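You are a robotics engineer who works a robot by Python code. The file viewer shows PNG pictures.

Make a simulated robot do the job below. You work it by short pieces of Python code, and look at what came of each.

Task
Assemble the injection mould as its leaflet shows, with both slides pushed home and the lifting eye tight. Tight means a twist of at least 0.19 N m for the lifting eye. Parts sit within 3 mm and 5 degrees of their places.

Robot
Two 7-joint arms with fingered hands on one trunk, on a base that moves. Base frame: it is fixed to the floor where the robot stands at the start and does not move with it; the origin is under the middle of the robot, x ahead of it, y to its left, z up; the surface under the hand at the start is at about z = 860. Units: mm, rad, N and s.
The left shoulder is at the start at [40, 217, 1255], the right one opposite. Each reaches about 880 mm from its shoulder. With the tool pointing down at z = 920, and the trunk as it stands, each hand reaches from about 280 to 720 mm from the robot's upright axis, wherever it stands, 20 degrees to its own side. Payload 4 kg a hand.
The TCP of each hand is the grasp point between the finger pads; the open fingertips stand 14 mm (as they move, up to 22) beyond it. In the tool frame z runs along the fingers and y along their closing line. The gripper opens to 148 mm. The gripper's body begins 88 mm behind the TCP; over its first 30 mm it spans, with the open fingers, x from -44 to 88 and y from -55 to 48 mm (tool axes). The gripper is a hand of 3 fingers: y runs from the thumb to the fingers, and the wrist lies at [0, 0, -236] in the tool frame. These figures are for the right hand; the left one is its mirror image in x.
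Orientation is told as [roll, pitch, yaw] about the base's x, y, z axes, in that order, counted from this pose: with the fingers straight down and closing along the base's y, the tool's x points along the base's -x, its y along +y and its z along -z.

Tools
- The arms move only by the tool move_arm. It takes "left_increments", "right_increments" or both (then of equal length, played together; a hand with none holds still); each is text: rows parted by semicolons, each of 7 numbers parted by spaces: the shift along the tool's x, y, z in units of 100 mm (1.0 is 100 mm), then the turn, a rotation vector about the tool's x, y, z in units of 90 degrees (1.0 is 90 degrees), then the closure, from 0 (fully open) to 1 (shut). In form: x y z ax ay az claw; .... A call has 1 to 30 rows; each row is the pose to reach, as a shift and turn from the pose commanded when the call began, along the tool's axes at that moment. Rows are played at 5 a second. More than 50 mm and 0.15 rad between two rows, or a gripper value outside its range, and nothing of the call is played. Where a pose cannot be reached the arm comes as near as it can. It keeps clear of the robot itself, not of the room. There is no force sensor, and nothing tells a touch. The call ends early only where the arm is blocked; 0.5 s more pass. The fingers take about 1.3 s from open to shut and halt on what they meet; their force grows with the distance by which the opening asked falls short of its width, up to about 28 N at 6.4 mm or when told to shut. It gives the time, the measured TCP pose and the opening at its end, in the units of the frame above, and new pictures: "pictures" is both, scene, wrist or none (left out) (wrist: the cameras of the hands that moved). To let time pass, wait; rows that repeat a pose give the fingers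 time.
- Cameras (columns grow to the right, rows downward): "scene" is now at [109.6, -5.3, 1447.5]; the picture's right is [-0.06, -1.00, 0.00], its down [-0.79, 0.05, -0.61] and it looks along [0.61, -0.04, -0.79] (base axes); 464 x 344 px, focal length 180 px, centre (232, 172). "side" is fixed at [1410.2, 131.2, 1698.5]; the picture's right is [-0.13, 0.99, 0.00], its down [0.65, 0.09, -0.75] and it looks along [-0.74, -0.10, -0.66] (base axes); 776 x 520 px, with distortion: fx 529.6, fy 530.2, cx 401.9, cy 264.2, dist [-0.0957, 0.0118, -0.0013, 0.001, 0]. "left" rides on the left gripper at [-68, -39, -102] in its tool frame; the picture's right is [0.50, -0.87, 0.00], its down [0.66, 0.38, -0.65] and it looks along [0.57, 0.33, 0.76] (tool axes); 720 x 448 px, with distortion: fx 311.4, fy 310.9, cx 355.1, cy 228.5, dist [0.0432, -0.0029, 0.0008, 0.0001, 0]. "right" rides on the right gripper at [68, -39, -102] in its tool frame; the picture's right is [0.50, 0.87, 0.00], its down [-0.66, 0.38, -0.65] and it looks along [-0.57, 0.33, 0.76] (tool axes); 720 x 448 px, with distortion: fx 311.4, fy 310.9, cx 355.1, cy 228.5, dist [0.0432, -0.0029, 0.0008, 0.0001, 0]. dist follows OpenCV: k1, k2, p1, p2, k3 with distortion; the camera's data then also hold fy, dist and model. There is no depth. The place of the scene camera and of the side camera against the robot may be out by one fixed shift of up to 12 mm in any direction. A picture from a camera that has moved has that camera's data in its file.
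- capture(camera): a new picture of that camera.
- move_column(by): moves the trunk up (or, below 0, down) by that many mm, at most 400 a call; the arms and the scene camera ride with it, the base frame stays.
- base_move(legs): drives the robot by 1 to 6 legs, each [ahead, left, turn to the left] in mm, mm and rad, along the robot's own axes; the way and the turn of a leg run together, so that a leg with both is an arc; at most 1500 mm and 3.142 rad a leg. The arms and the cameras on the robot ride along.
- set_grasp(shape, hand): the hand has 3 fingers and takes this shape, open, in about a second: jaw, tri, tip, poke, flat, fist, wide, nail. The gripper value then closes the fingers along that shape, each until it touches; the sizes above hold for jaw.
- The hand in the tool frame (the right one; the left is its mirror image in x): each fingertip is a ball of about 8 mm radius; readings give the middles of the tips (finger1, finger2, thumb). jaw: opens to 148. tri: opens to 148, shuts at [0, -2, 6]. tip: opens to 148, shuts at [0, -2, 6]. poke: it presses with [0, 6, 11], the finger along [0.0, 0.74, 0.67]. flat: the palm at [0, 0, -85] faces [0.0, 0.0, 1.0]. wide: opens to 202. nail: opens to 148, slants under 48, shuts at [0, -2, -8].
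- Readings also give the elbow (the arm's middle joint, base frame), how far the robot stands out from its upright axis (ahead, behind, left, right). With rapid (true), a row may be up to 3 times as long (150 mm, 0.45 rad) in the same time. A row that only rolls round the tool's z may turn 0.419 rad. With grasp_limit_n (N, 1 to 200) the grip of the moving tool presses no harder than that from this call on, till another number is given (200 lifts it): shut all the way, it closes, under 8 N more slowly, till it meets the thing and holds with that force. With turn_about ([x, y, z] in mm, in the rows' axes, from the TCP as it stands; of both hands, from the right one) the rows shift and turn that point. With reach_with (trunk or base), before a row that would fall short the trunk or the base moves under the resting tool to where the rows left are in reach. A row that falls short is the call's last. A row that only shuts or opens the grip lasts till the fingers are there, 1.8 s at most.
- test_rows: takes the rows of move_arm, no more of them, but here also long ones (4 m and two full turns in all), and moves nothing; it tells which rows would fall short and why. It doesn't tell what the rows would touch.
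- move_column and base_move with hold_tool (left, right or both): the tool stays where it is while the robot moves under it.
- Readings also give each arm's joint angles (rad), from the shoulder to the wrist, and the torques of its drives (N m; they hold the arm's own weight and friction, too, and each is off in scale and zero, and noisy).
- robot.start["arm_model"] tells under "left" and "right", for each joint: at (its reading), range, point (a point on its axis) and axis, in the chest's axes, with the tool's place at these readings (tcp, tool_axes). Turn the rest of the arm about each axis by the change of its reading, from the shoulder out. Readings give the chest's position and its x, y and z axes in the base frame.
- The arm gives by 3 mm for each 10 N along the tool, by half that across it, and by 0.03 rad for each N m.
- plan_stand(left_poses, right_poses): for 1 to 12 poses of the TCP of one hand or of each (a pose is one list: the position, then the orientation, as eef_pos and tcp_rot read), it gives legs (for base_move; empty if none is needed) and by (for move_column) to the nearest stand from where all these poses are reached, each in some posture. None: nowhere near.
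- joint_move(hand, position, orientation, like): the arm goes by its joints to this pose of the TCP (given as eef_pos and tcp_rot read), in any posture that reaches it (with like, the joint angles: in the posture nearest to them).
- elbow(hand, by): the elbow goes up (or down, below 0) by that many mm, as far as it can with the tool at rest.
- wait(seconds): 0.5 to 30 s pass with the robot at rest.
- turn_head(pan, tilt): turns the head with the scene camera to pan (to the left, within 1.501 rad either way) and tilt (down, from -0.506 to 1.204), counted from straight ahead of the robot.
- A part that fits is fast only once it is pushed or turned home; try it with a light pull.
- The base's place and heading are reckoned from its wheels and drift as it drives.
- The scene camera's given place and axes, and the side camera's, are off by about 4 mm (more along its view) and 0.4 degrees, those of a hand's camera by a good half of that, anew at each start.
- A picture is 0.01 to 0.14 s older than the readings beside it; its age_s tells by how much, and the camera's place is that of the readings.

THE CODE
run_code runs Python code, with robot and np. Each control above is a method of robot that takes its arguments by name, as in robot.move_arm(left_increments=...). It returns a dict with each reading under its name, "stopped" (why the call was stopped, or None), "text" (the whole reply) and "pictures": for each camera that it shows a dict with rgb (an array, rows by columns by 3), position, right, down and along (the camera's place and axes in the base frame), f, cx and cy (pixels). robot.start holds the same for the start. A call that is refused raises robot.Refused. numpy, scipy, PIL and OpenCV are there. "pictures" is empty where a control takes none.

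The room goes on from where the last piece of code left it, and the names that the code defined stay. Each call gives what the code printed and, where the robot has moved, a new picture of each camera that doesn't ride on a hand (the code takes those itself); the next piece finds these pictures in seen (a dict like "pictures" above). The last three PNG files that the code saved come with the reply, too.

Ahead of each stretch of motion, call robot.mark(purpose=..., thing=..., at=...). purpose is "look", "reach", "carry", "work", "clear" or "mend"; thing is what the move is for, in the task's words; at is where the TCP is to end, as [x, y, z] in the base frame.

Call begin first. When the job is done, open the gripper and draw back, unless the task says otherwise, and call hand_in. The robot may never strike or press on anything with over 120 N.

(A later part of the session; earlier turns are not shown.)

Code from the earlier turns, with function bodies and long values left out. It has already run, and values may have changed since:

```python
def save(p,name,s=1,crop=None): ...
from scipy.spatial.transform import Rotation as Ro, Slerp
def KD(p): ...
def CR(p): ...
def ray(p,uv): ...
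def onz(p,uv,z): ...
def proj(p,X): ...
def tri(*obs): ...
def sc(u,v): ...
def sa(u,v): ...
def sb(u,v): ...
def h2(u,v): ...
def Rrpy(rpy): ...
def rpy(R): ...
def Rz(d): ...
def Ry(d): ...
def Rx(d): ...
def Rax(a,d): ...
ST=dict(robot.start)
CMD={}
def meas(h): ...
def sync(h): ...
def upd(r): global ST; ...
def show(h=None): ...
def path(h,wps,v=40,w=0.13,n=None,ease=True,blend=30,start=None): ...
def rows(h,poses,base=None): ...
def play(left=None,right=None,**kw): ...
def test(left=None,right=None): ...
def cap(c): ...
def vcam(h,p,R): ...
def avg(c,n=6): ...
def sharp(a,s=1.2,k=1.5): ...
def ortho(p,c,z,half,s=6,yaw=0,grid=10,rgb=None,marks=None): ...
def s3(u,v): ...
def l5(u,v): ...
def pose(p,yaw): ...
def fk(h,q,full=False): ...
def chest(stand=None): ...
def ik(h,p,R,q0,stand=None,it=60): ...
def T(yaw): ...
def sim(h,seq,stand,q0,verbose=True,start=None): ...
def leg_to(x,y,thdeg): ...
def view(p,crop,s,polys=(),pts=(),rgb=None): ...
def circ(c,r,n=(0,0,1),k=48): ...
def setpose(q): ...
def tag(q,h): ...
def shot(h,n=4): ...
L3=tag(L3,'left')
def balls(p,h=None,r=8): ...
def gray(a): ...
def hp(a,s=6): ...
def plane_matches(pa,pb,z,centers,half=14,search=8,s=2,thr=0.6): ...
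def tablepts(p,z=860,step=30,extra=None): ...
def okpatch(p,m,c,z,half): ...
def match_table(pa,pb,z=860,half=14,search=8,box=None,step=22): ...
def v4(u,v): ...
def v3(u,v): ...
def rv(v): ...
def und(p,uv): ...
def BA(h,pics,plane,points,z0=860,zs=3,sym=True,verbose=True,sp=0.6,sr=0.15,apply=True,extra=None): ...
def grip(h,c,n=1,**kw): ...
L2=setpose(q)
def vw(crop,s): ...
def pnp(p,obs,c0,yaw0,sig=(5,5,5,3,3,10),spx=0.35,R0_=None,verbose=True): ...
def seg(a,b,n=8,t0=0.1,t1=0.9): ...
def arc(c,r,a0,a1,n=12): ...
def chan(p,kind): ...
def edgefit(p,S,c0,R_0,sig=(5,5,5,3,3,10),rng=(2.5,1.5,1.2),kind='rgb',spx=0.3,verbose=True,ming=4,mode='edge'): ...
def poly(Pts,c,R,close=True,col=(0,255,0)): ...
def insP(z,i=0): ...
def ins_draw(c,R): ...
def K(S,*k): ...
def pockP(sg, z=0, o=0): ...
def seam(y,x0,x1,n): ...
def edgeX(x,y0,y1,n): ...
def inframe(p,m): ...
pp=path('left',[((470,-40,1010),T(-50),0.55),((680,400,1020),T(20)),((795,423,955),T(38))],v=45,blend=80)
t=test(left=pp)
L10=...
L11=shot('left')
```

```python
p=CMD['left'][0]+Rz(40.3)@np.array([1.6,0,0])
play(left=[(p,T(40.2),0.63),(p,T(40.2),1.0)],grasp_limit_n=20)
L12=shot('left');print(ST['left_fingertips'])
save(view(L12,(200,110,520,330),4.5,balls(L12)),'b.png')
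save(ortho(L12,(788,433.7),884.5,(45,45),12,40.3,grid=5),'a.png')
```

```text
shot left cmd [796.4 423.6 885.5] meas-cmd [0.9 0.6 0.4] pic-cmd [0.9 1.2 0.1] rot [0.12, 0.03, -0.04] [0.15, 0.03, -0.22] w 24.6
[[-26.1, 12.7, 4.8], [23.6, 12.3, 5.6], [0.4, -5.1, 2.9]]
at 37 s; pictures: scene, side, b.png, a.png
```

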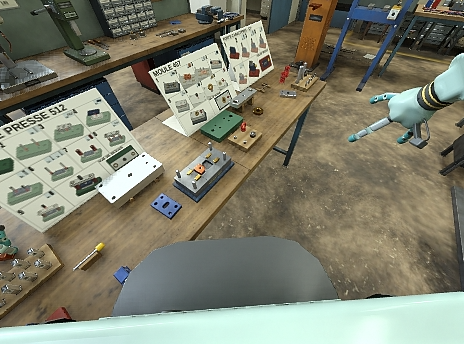

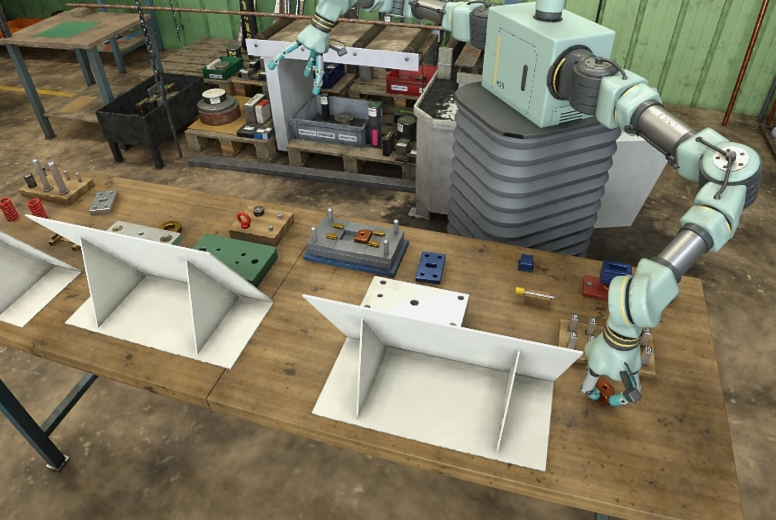

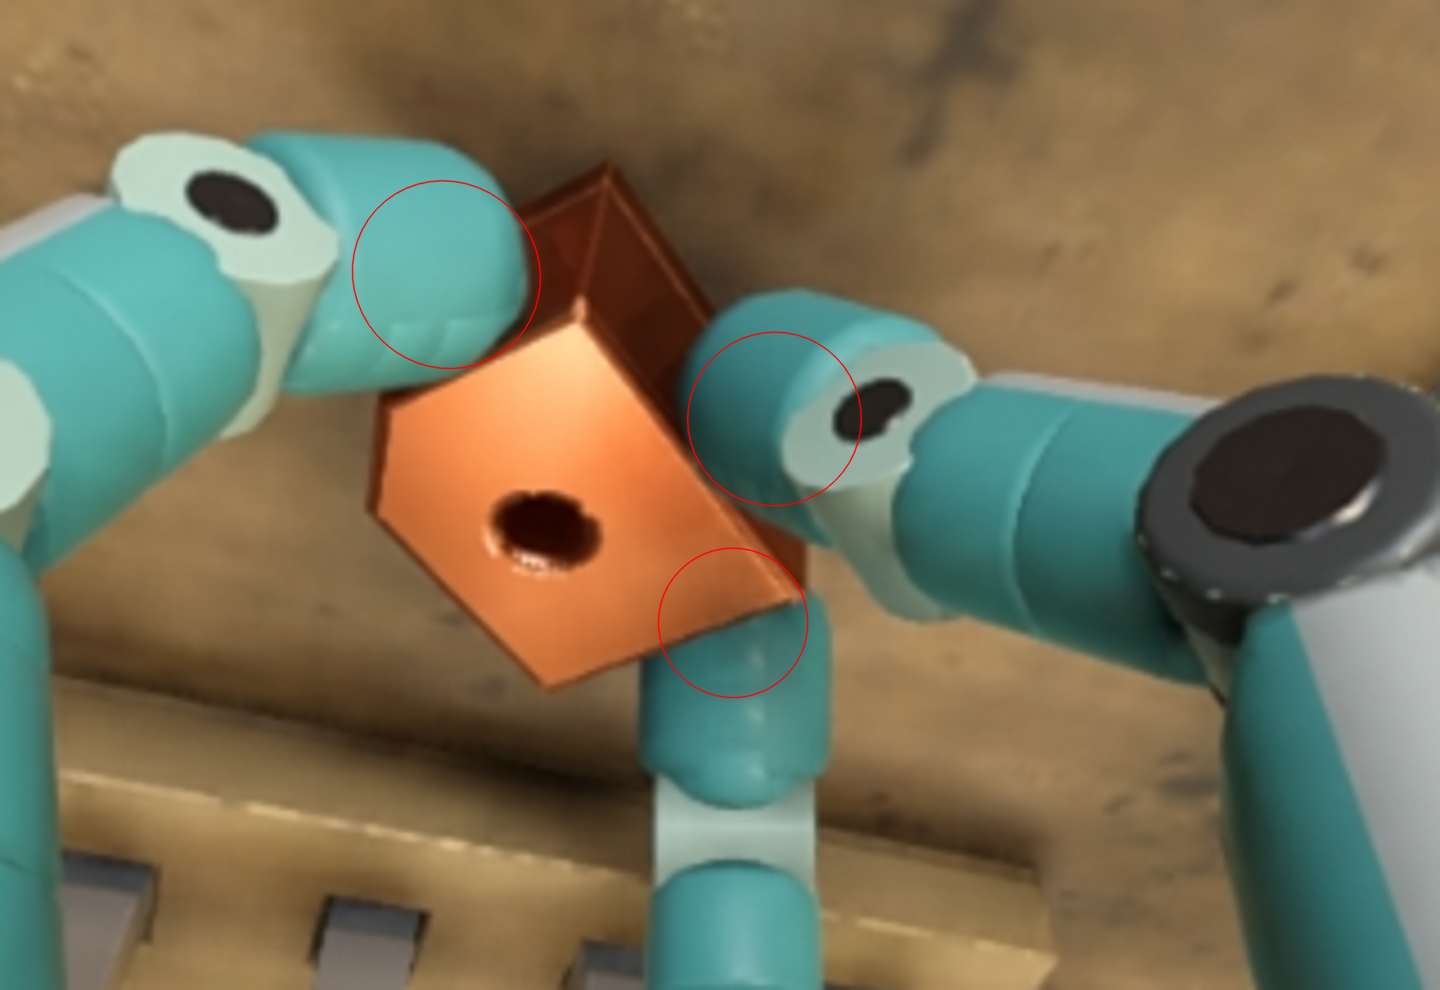

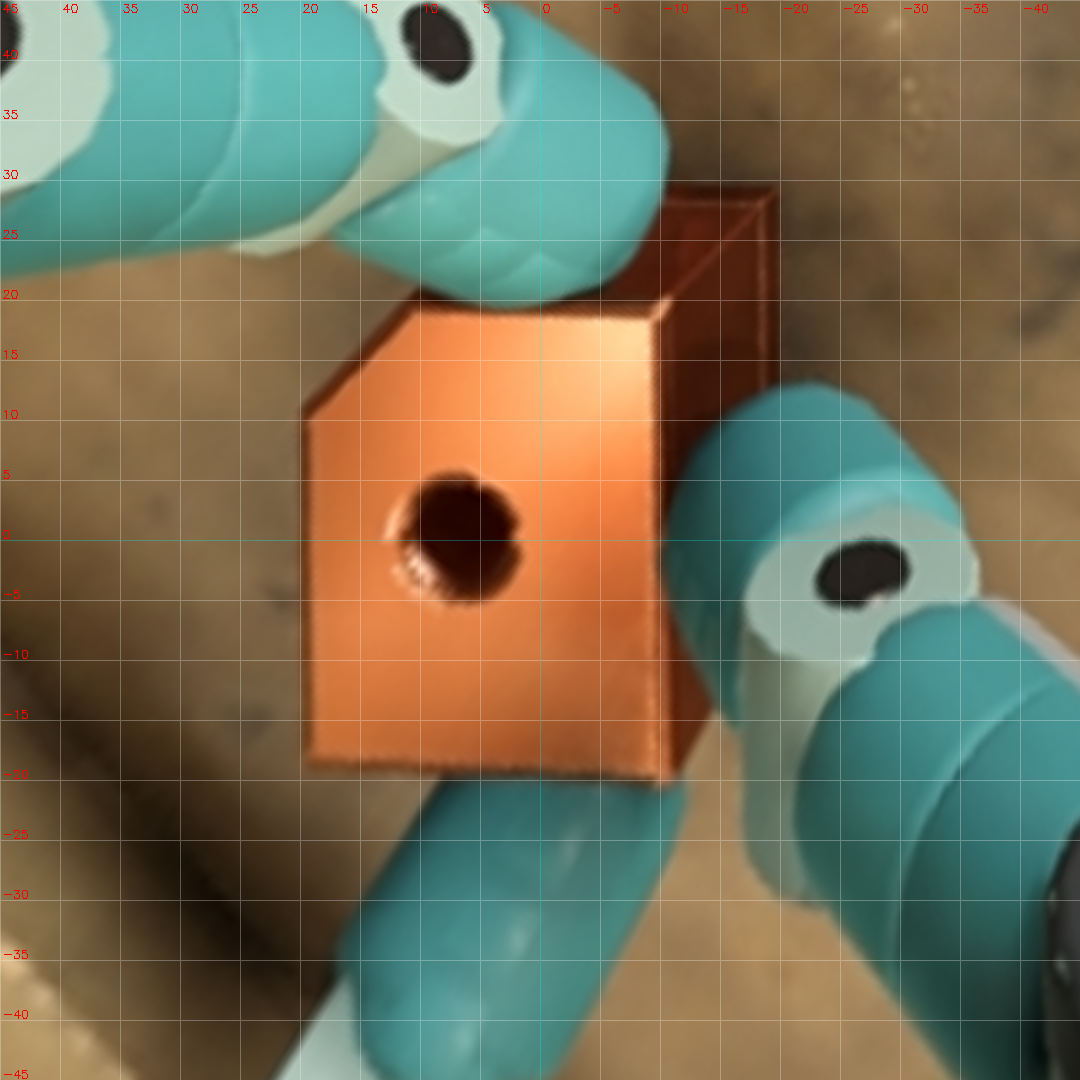

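```python
V=vw((200,110),4.5);HI=26
def ins_pnp(p,V,pk,c0,yaw0,**kw):
    M={'t_mm':(-20,-16,-.7),'t_pm':(19.7,-15.7,-.4),'t_p6':(20,6,-.7),'t_10':(10,16,-.7),'t_mp':(-20,16,-.7),'b_pm':(19.5,-15.5,-HI),'hole':(0,2.2,0),'b_mm':(-19.5,-15.5,-HI),'b_p6':(19.5,5.8,-HI)}
    return pnp(p,[(M[k],V(*v)) for k,v in pk.items()],c0,yaw0,sig=(8,8,8,15,15,10),**kw)
c11,R11=ins_pnp(L11,V,dict(t_mm=(841,564),t_pm=(617,268),t_p6=(412,376),t_10=(394,494),t_mp=(574,677),b_pm=(628,129),hole=(577,505),b_mm=(823,420),b_p6=(446,240)),(788,433.7,884.5),40.3)
c12,R12=ins_pnp(L12,V,dict(t_mm=(802,598),t_pm=(581,308),t_p6=(380,398),t_10=(366,511),t_mp=(547,690),b_pm=(610,160),hole=(544,531)),(786,436,884.5),40.3)
SI2=K(seg((-20,-16,-.8),(-20,16,-.8),10),'red')+K(seg((-20,16,-.8),(10,16,-.8),10),'red')+K(seg((10,16,-.8),(20,6,-.8),5,.2,.8),'red')+K(seg((19.5,-15.5,-HI),(19.5,0,-HI),6),'red')+K(seg((19.5,-15.5,-HI),(0,-15.5,-HI),6),'red')+K(seg((19,-15,0),(19,-3,0),5),'g')+K(seg((19,-15,0),(5,-15,0),5),'g')
c11,R11=edgefit(L11,SI2,c11,R11,sig=(5,5,5,5,5,5));c12,R12=edgefit(L12,SI2,c12,R12,sig=(5,5,5,5,5,5))
save(np.hstack([view(L11,(270,130,400,270),6,ins_draw(c11,R11)),view(L12,(270,130,400,270),6,ins_draw(c12,R12))]),'a.png')
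```

```text
pnp c [787.8 433.8 885.2] rpy [0.16, -0.21, 40.87] sd [0.2 0.1 0.3 0.2 0.3 0.2] res [0.2, 0.1, 0.0, -0.6, -0.4, -0.4, 0.1, 0.2, 0.3, 0.8, -0.1, 1.0, -0.5, 1.2, -1.1, -1.5, 1.5, -0.8]
pnp c [784.9 437.5 884.7] rpy [-4.14, -0.59, 40.68] sd [0.2 0.1 0.3 0.3 0.3 0.2] res [0.6, -0.5, -0.2, -0.1, 0.1, 0.3, 0.3, -0.2, -0.5, -0.1, 0.3, 0.2, -0.6, 0.5]
fit c [787.43, 433.56, 884.5] rpy [-0.98, -0.58, 42.06] sd [0.12, 0.06, 0.17, 0.2, 0.16, 0.17] n 43 / 47 rms 0.40
fit c [785.42, 437.45, 885.65] rpy [-3.76, -0.54, 40.83] sd [0.11, 0.05, 0.15, 0.17, 0.14, 0.17] n 46 / 47 rms 0.18
at 37 s; pictures: a.png
```

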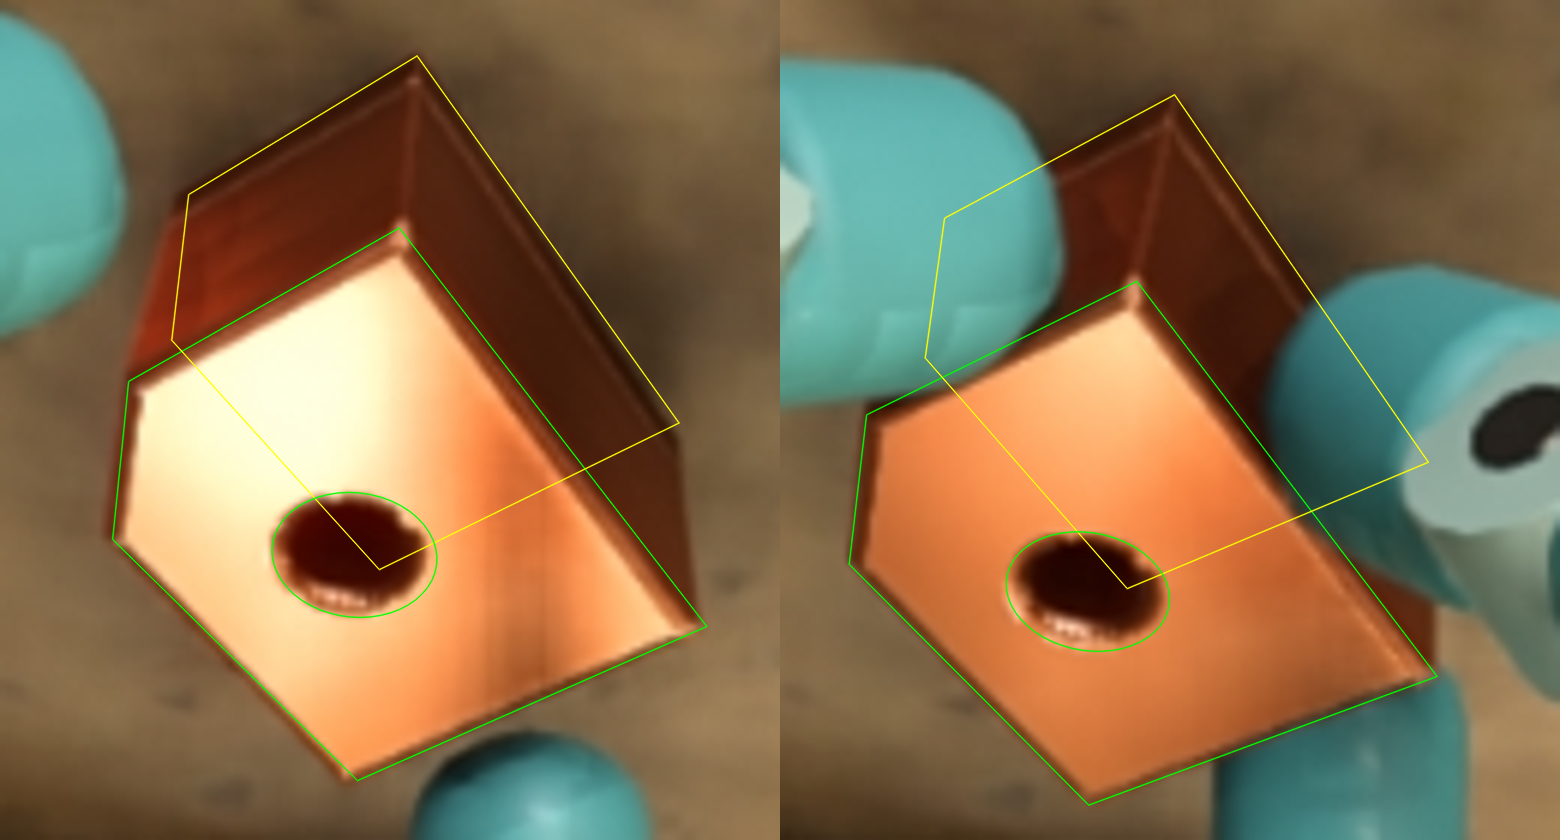

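```python
robot.mark(purpose='carry',thing='the second insert',at=[434,-142,922])
def carry_pred(cR,q0,q1=None):
    p0,Ra=q0['cmd'];p1,Rb=q1['cmd'] if q1 is not None else CMD[q0['hand']]
    D=Rb@Ra.T;return p1+D@(cR[0]-p0),D@cR[1]
play(left=path('left',[((796.4,423.6,905),)],n=3))
L13=shot('left');print(ST['left_fingertips'])
c13,R13=edgefit(L13,SI2,*carry_pred((c12,R12),L12,L13),sig=(5,5,5,5,5,5),rng=(4,2.5,1.5,1.2))
save(view(L13,(230,120,460,300),6,ins_draw(c13,R13)),'a.png')
```

```text
shot left cmd [796.4 423.6 905. ] meas-cmd [1.3 1.1 1.7] pic-cmd [2.2 1.5 0.3] rot [0.04, -0.04, -0.04] [0.13, 0.03, -0.12] w 24.0
[[-26.1, 12.7, 4.8], [23.6, 13.1, 4.9], [0.2, -4.2, 3.3]]
fit c [785.28, 438.48, 904.44] rpy [-6.49, -0.57, 38.61] sd [0.11, 0.06, 0.16, 0.17, 0.15, 0.23] n 42 / 47 rms 0.19
at 39 s; pictures: scene, side, a.png
```

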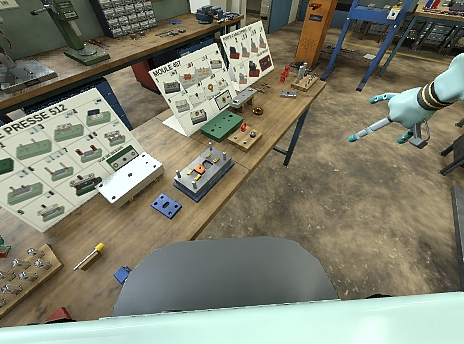

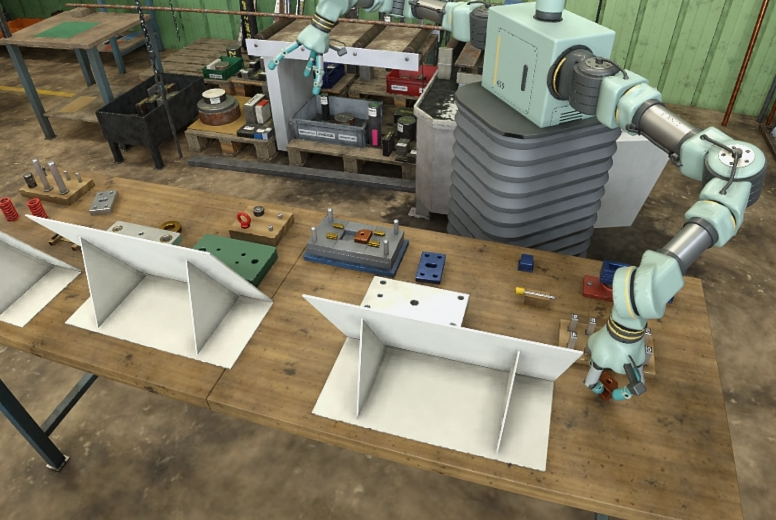

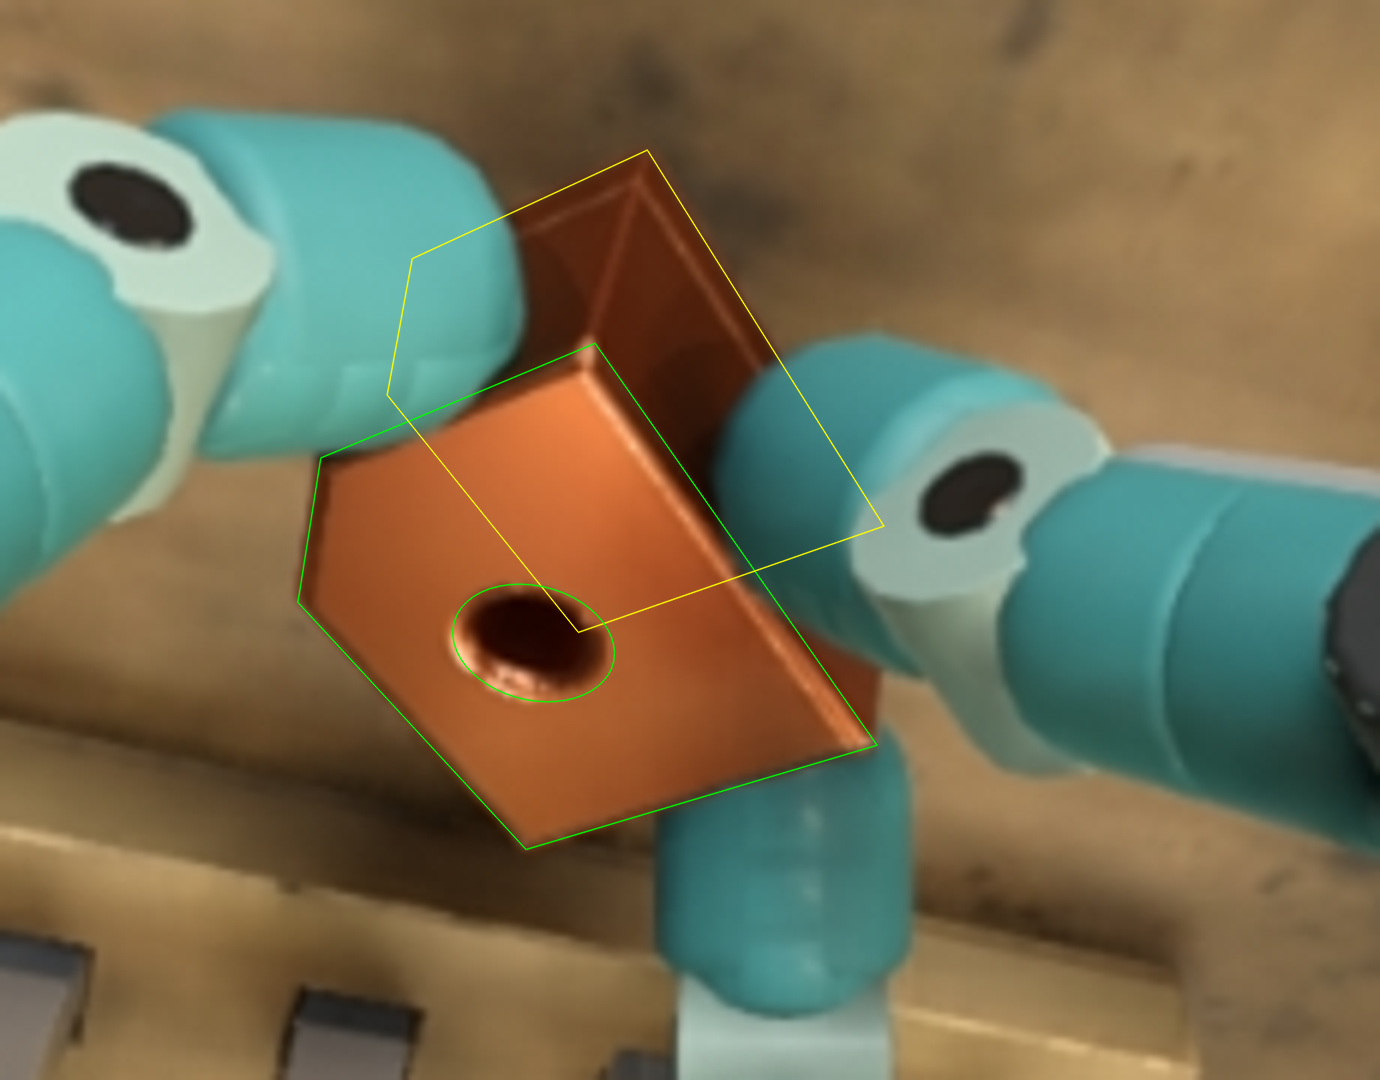

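```python
def tool_for(q,cR,ct,Rt):
    p0,Ra=q['cmd'];D=Rt@cR[1].T;return np.array(ct)+D@(p0-cR[0]),D@Ra
MC=np.array([439.4,-107.8,907.2]);MR=Rz(-7.5)
pt,Rt=tool_for(L13,(c13,R13),MC+MR@np.array([0,-19.1,55]),MR);print(pt,np.degrees(rpy(Rt)))
pp=path('left',[((790,423,975),None),((660,360,1010),T(20)),(pt+[10,20,40],Rt),(pt,Rt)],v=45,blend=60)
t=test(left=pp)
if 'every row' in t['text']:
    play(left=pp); L14=shot('left');print(ST['left_fingertips'])
    c14,R14=edgefit(L14,SI2,*carry_pred((c13,R13),L13,L14),sig=(5,5,5,5,5,5),rng=(4,2.5,1.5,1.2))
    save(view(L14,(200,0,520,300),4.5,ins_draw(c14,R14)+[poly(pockP(-1),MC,MR,col=(255,0,0))]),'a.png')
```

```text
[ 433.9 -145.   960.7] [ 6.5  0.4 -5.9]
every row is in reach
left fingertips at the last pose, as now bent (base frame): [[461.0, -132.0, 958.0], [412.0, -127.0, 958.0], [434.0, -146.0, 958.0]]
shot left cmd [ 433.9 -145.   960.7] meas-cmd [2.  2.8 2.4] pic-cmd [1.7 2.5 2. ] rot [-0.09, -0.09, -0.05] [-0.15, -0.15, -0.07] w 22.4
[[-26.1, 12.7, 4.8], [23.6, 13.1, 4.9], [-0.2, -4.0, 4.2]]
fit c [436.05, -126.89, 961.43] rpy [2.85, -0.35, -6.52] sd [0.09, 0.12, 0.15, 0.17, 0.17, 0.19] n 43 / 47 rms 0.37
at 44 s; pictures: scene, side, a.png
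```

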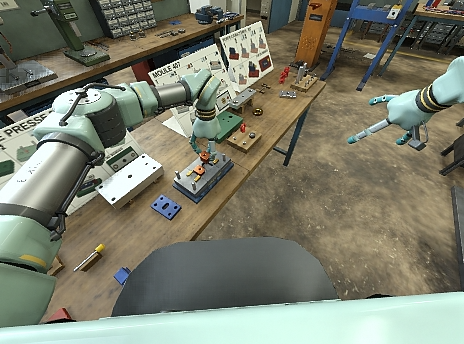

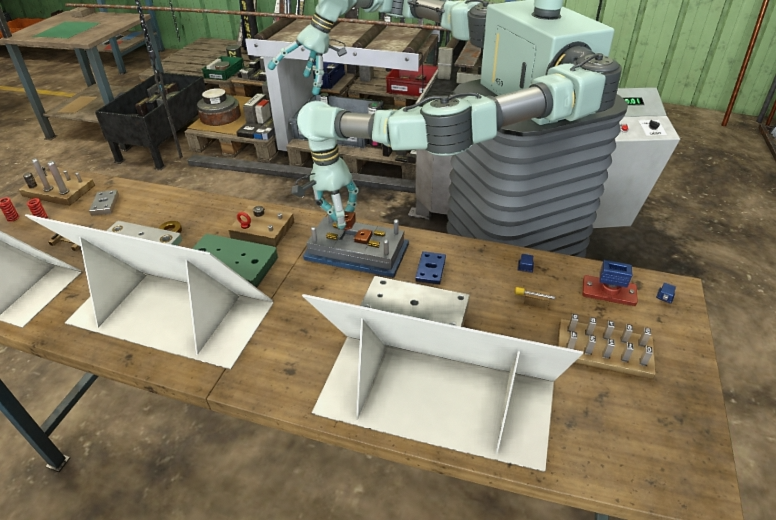

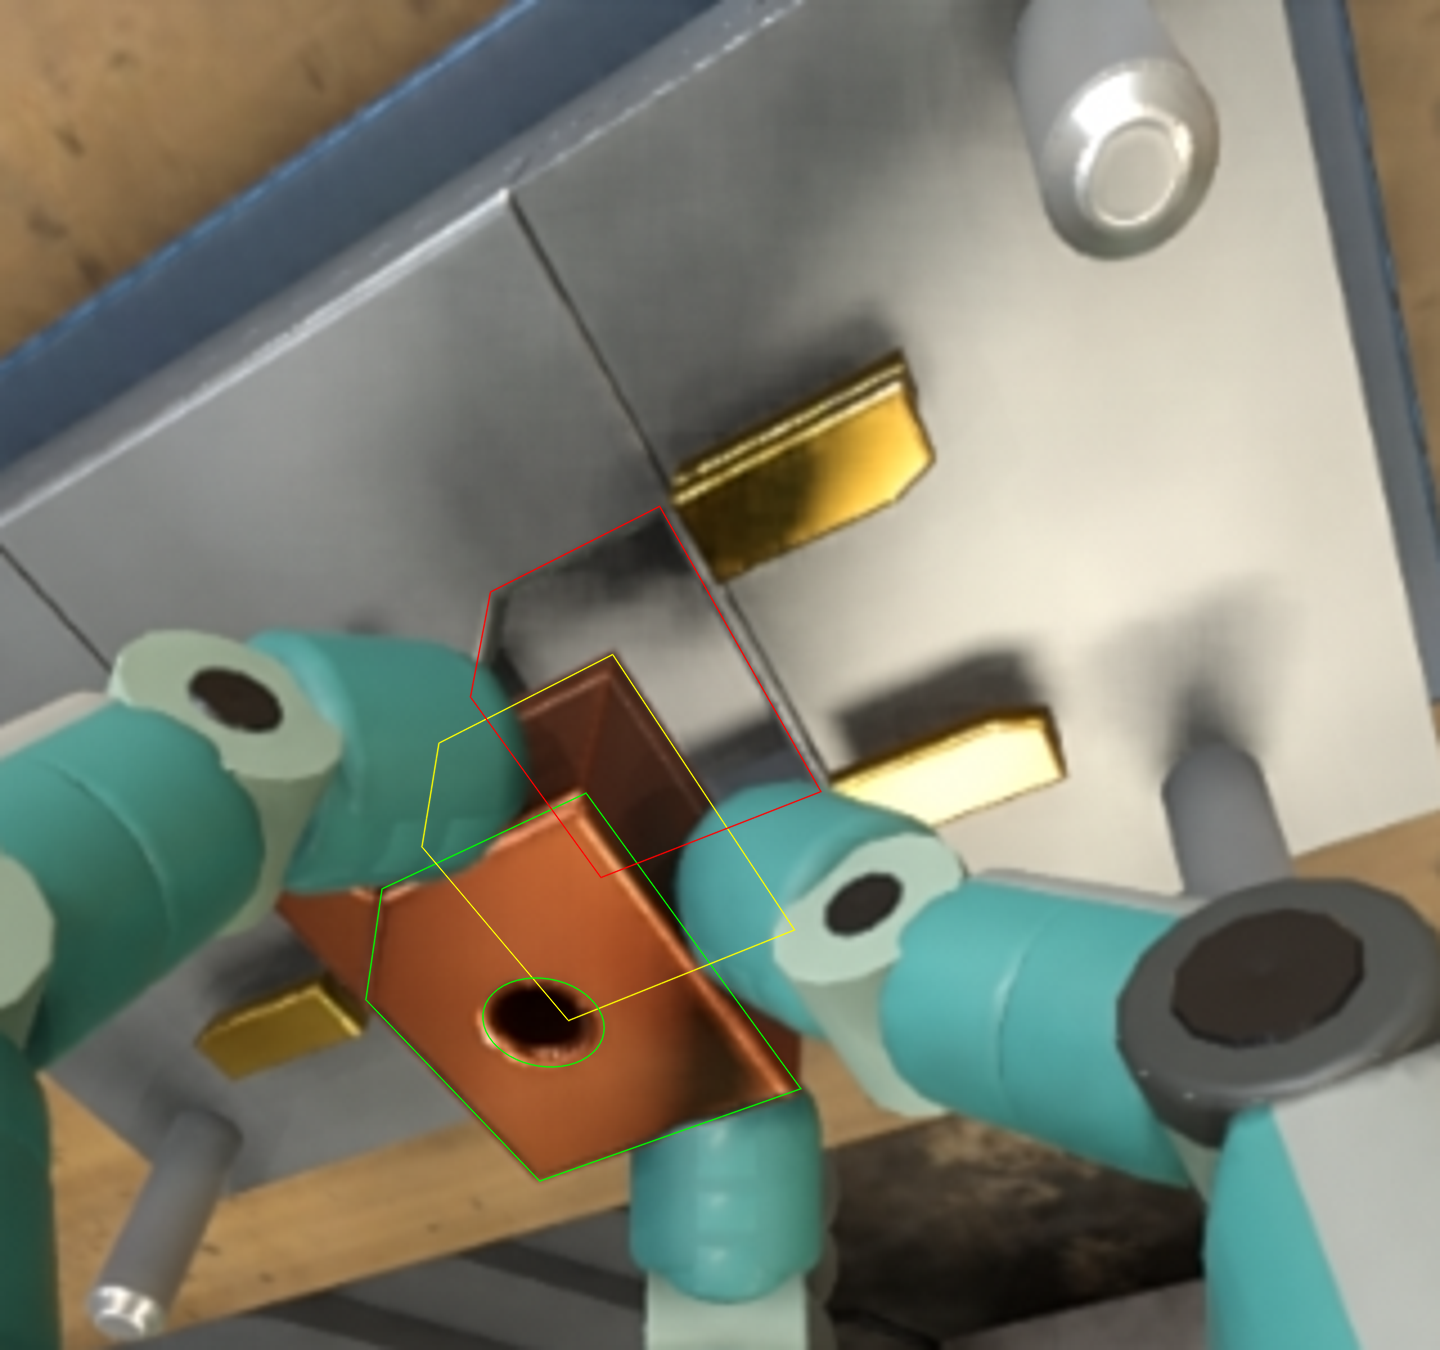

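```python
SM14=seam(-37.7,28,52,8)+seam(-37.7,-10,10,4)+seam(37.7,42,53,4)+K(seg((54.6,-35,-.4),(54.6,35,-.4),10,0,1),'g','ridge')+K(seg((-50,-104.3,-.7),(50,-104.3,-.7),12,0,1),'g')+K(seg((-55,-103,-.7),(-55,-88,-.7),4,0,1),'blue')+K(seg((-55,65,-.7),(-55,80,-.7),3,0,1),'blue')
m14=edgefit(L14,SM14,MC,MR,sig=(5,5,5,.3,.3,3),rng=(4,2,1.2));print(np.round(edgefit.e,1))
save(np.hstack([view(L13,(270,135,390,275),6.5),view(L14,(270,135,390,275),6.5)]),'a.png')
save(ortho(inframe(L14,m14),(0,-45),0,(62,70),11,0,grid=5),'b.png')
```

```text
fit c [438.2, -107.4, 906.35] rpy [-0.12, -0.2, -7.68] sd [0.07, 0.03, 0.1, 0.08, 0.1, 0.06] n 37 / 45 rms 0.13
[-0.1 -0.2 -0.1 -0.1 -0.   0.2  0.2  0.3  0.3  0.2  0.1 -0.2 -0.  -0.  -0.1 -0.1 -0.1 -0.1  0.   0.3  nan  nan  nan  nan  nan  nan  0.1  0.2  0.1 -0.  -0.1
 -0.1 -0.1 -0.  -0.1 -0.   nan  nan -0.2 -0.1  0.   0.   0.1  0.1 -0.2]
at 44 s; pictures: a.png, b.png
```

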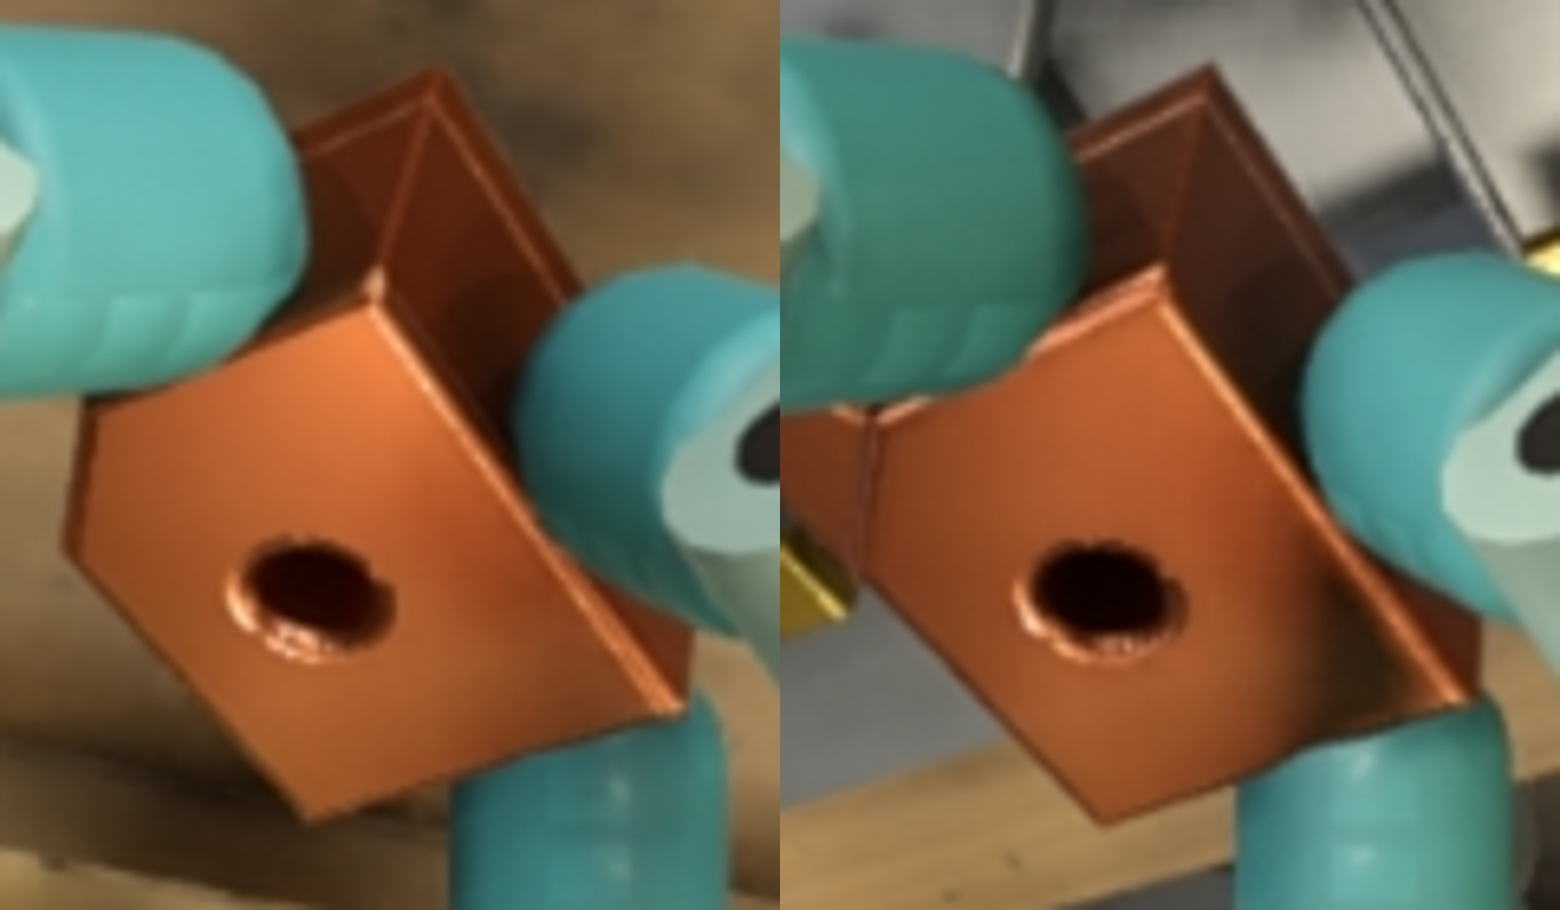

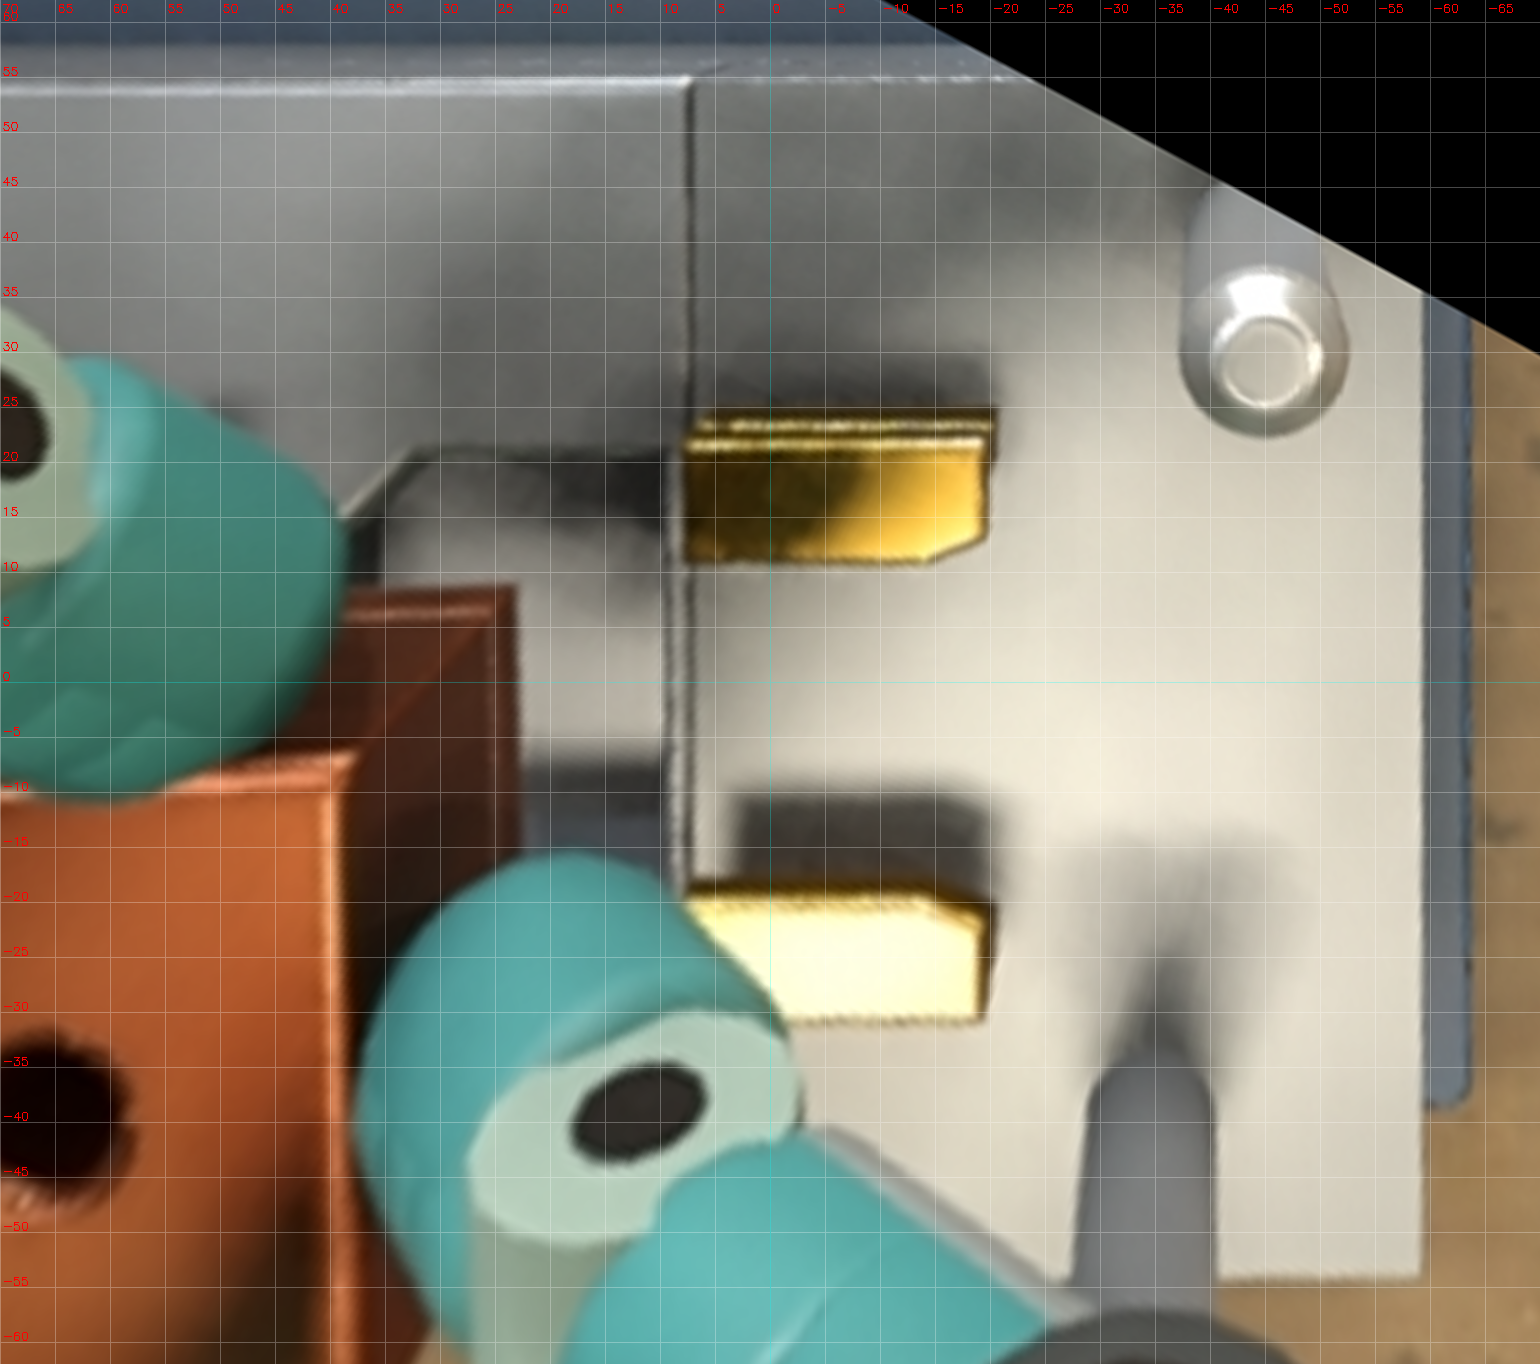

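```python
V=vw((270-120,135),6.5)
cp,Rp=ins_pnp(L14,V,dict(t_mm=(1480,705),t_pm=(1163,272),t_p6=(866,410),t_10=(853,562),t_mp=(1103,828),b_pm=(1211,63),hole=(1103,603)),c14,-7)
cA=(cp+c14)/2;RA=Ro.from_matrix([Rp,R14]).mean().as_matrix()
pt,Rt=tool_for(L14,(cA,RA),m14[0]+m14[1]@np.array([0,-19.1,30.5]),m14[1]);print(pt,np.degrees(rpy(Rt)))
play(left=path('left',[(pt,Rt)],n=5));L15=shot('left');print(ST['left_fingertips'])
SI3=SI2[:20]+SI2[25:37]+SI2[42:]
c15,R15=edgefit(L15,SI3,*carry_pred((cA,RA),L14,L15),sig=(5,5,5,5,5,5),rng=(3,2,1.2))
SM15=seam(-37.7,28,52,8)+seam(-37.7,-2,10,3)+seam(37.7,48,53,3)+K(seg((54.6,-35,-.4),(54.6,35,-.4),10,0,1),'g','ridge')+K(seg((-35,-104.3,-.7),(40,-104.3,-.7),12,0,1),'g')
m15=edgefit(L15,SM15,*m14,sig=(2,2,1,.2,.2,1),rng=(4,2,1.2));print(np.round(edgefit.e,1))
def rel(cR,m): 
    c=m[1].T@(cR[0]-m[0]);R=m[1].T@cR[1];print('in mould frame: top',np.round(c,2).tolist(),'rpy',np.round(Ro.from_matrix(R).as_euler('xyz',degrees=True),2).tolist());return c,R
c,R=rel((c15,R15),m15);print('bottom',c+R@[0,0,-HI])
save(view(L15,(230,60,480,290),5.5,ins_draw(c15,R15)+[poly(pockP(-1),*m15,col=(255,0,0))]),'a.png')
```

```text
pnp c [ 436.7 -127.3  962.3] rpy [1.51, 0.14, -6.04] sd [0.2 0.2 0.3 0.3 0.3 0.2] res [0.3, -0.6, -0.3, 0.7, 0.6, -0.9, -0.6, 0.4, 0.1, 0.3, 0.3, 0.1, -0.3, 0.0]
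[ 432.6 -144.1  936.4] [ 4.2  0.3 -7.3]
shot left cmd [ 432.6 -144.1  936.4] meas-cmd [-0.5  1.7  1.5] pic-cmd [ 0.2  0.6 -0. ] rot [-0.06, 0.05, -0.11] [-0.11, -0.07, -0.1] w 22.4
[[-26.1, 12.7, 4.8], [23.6, 13.1, 4.9], [-0.2, -4.0, 4.2]]
fit c [434.88, -126.19, 936.84] rpy [0.57, -2.82, -9.14] sd [0.19, 0.13, 0.21, 0.18, 0.82, 0.33] n 33 / 37 rms 0.23
fit c [438.72, -106.75, 908.24] rpy [-0.16, -0.3, -7.65] sd [0.04, 0.03, 0.15, 0.1, 0.16, 0.06] n 35 / 36 rms 0.13
[ 0.3 -0.1 -0.1 -0.1 -0.1  0.   0.3  0.2  0.1 -0.1 -0.4  0.1  0.  -0.1  0.1  0.1  0.1 -0.  -0.  -0.  -0.1 -0.1 -0.1 -0.   0.1 -0.1 -0.1 -0.   0.   0.   0.
  0.  -0.1 -0.   0.   nan]
in mould frame: top [-1.07, -19.86, 28.56] rpy [0.72, -2.52, -1.5]
bottom [  0.1 -19.6   2.6]
at 46 s; pictures: scene, side, a.png
```

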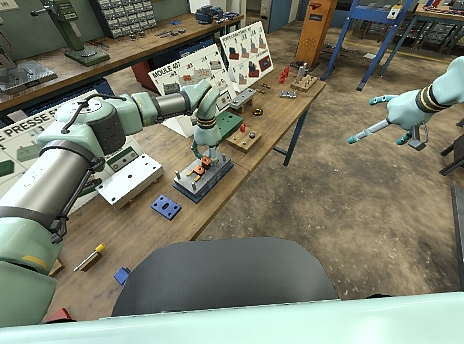

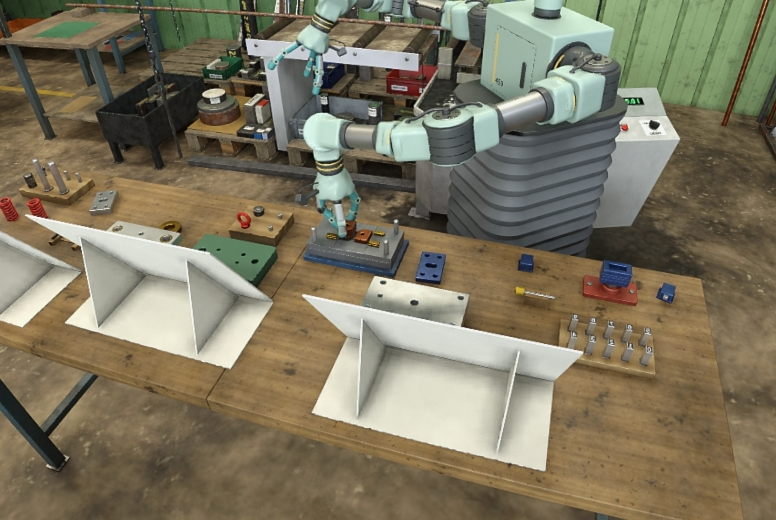

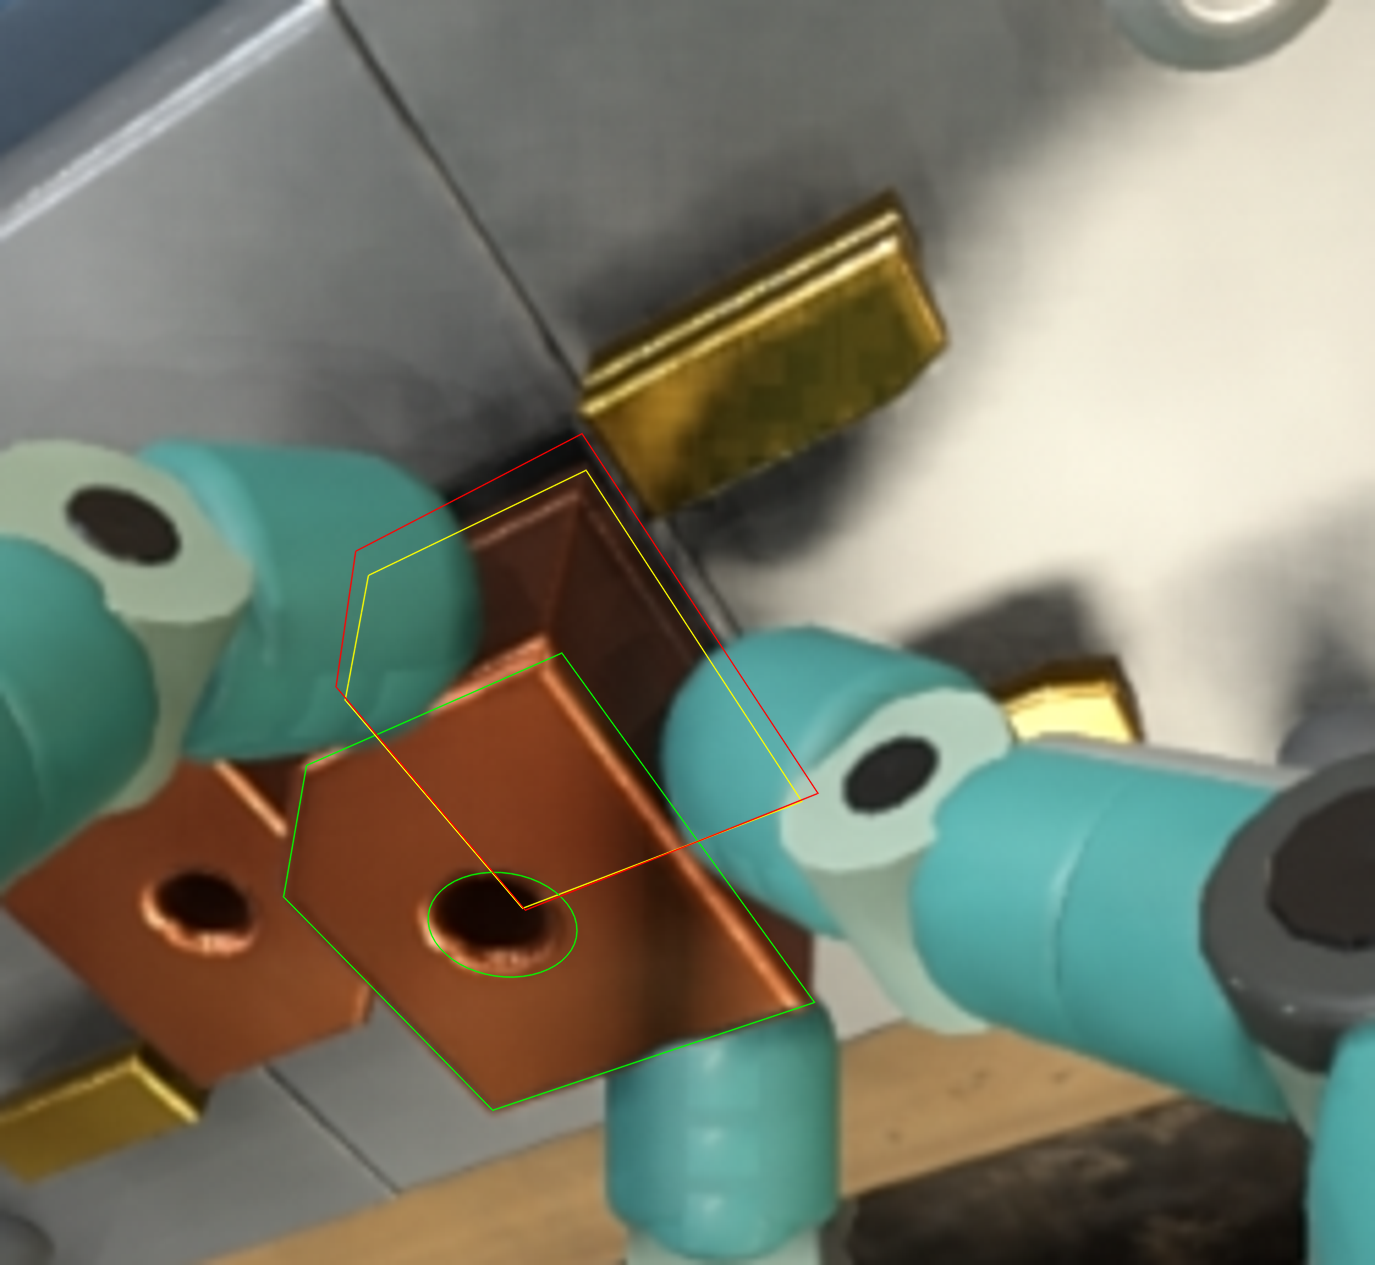

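```python
rel(carry_pred((cA,RA),L14,L15),m15)
p=CMD['left'][0]+MR@np.array([0.3,0.5,-14])
play(left=path('left',[(p,)],n=5));L16=shot('left');print(ST['left_fingertips'],ST['left_joint torques'])
m16=edgefit(L16,SM15,*m15,sig=(2,2,1,.2,.2,1),rng=(4,2,1.2))
cR=carry_pred((cA,RA),L14,L16);rel(cR,m16)
save(view(L16,(230,60,480,290),5.5,ins_draw(*cR)+[poly(pockP(-1),*m16,col=(255,0,0))]),'a.png')
```

```text
in mould frame: top [-0.39, -19.83, 28.6] rpy [0.03, 0.1, -0.03]
shot left cmd [ 433.  -143.7  922.4] meas-cmd [1.7 2.9 1.3] pic-cmd [1.6 2.5 0.6] rot [-0.01, 0.05, -0.06] [-0.07, -0.01, 0.03] w 22.4
[[-26.1, 12.7, 4.8], [23.6, 13.1, 4.9], [-0.2, -4.0, 4.2]] [21.89, 0.0, 6.32, 0.47, -0.05, -0.15, -0.11]
fit c [438.18, -107.61, 908.1] rpy [-0.21, -0.31, -7.72] sd [0.03, 0.04, 0.16, 0.09, 0.17, 0.06] n 33 / 36 rms 0.14
in mould frame: top [0.28, -18.37, 14.72] rpy [0.09, 0.11, 0.04]
at 47 s; pictures: scene, side, a.png
```

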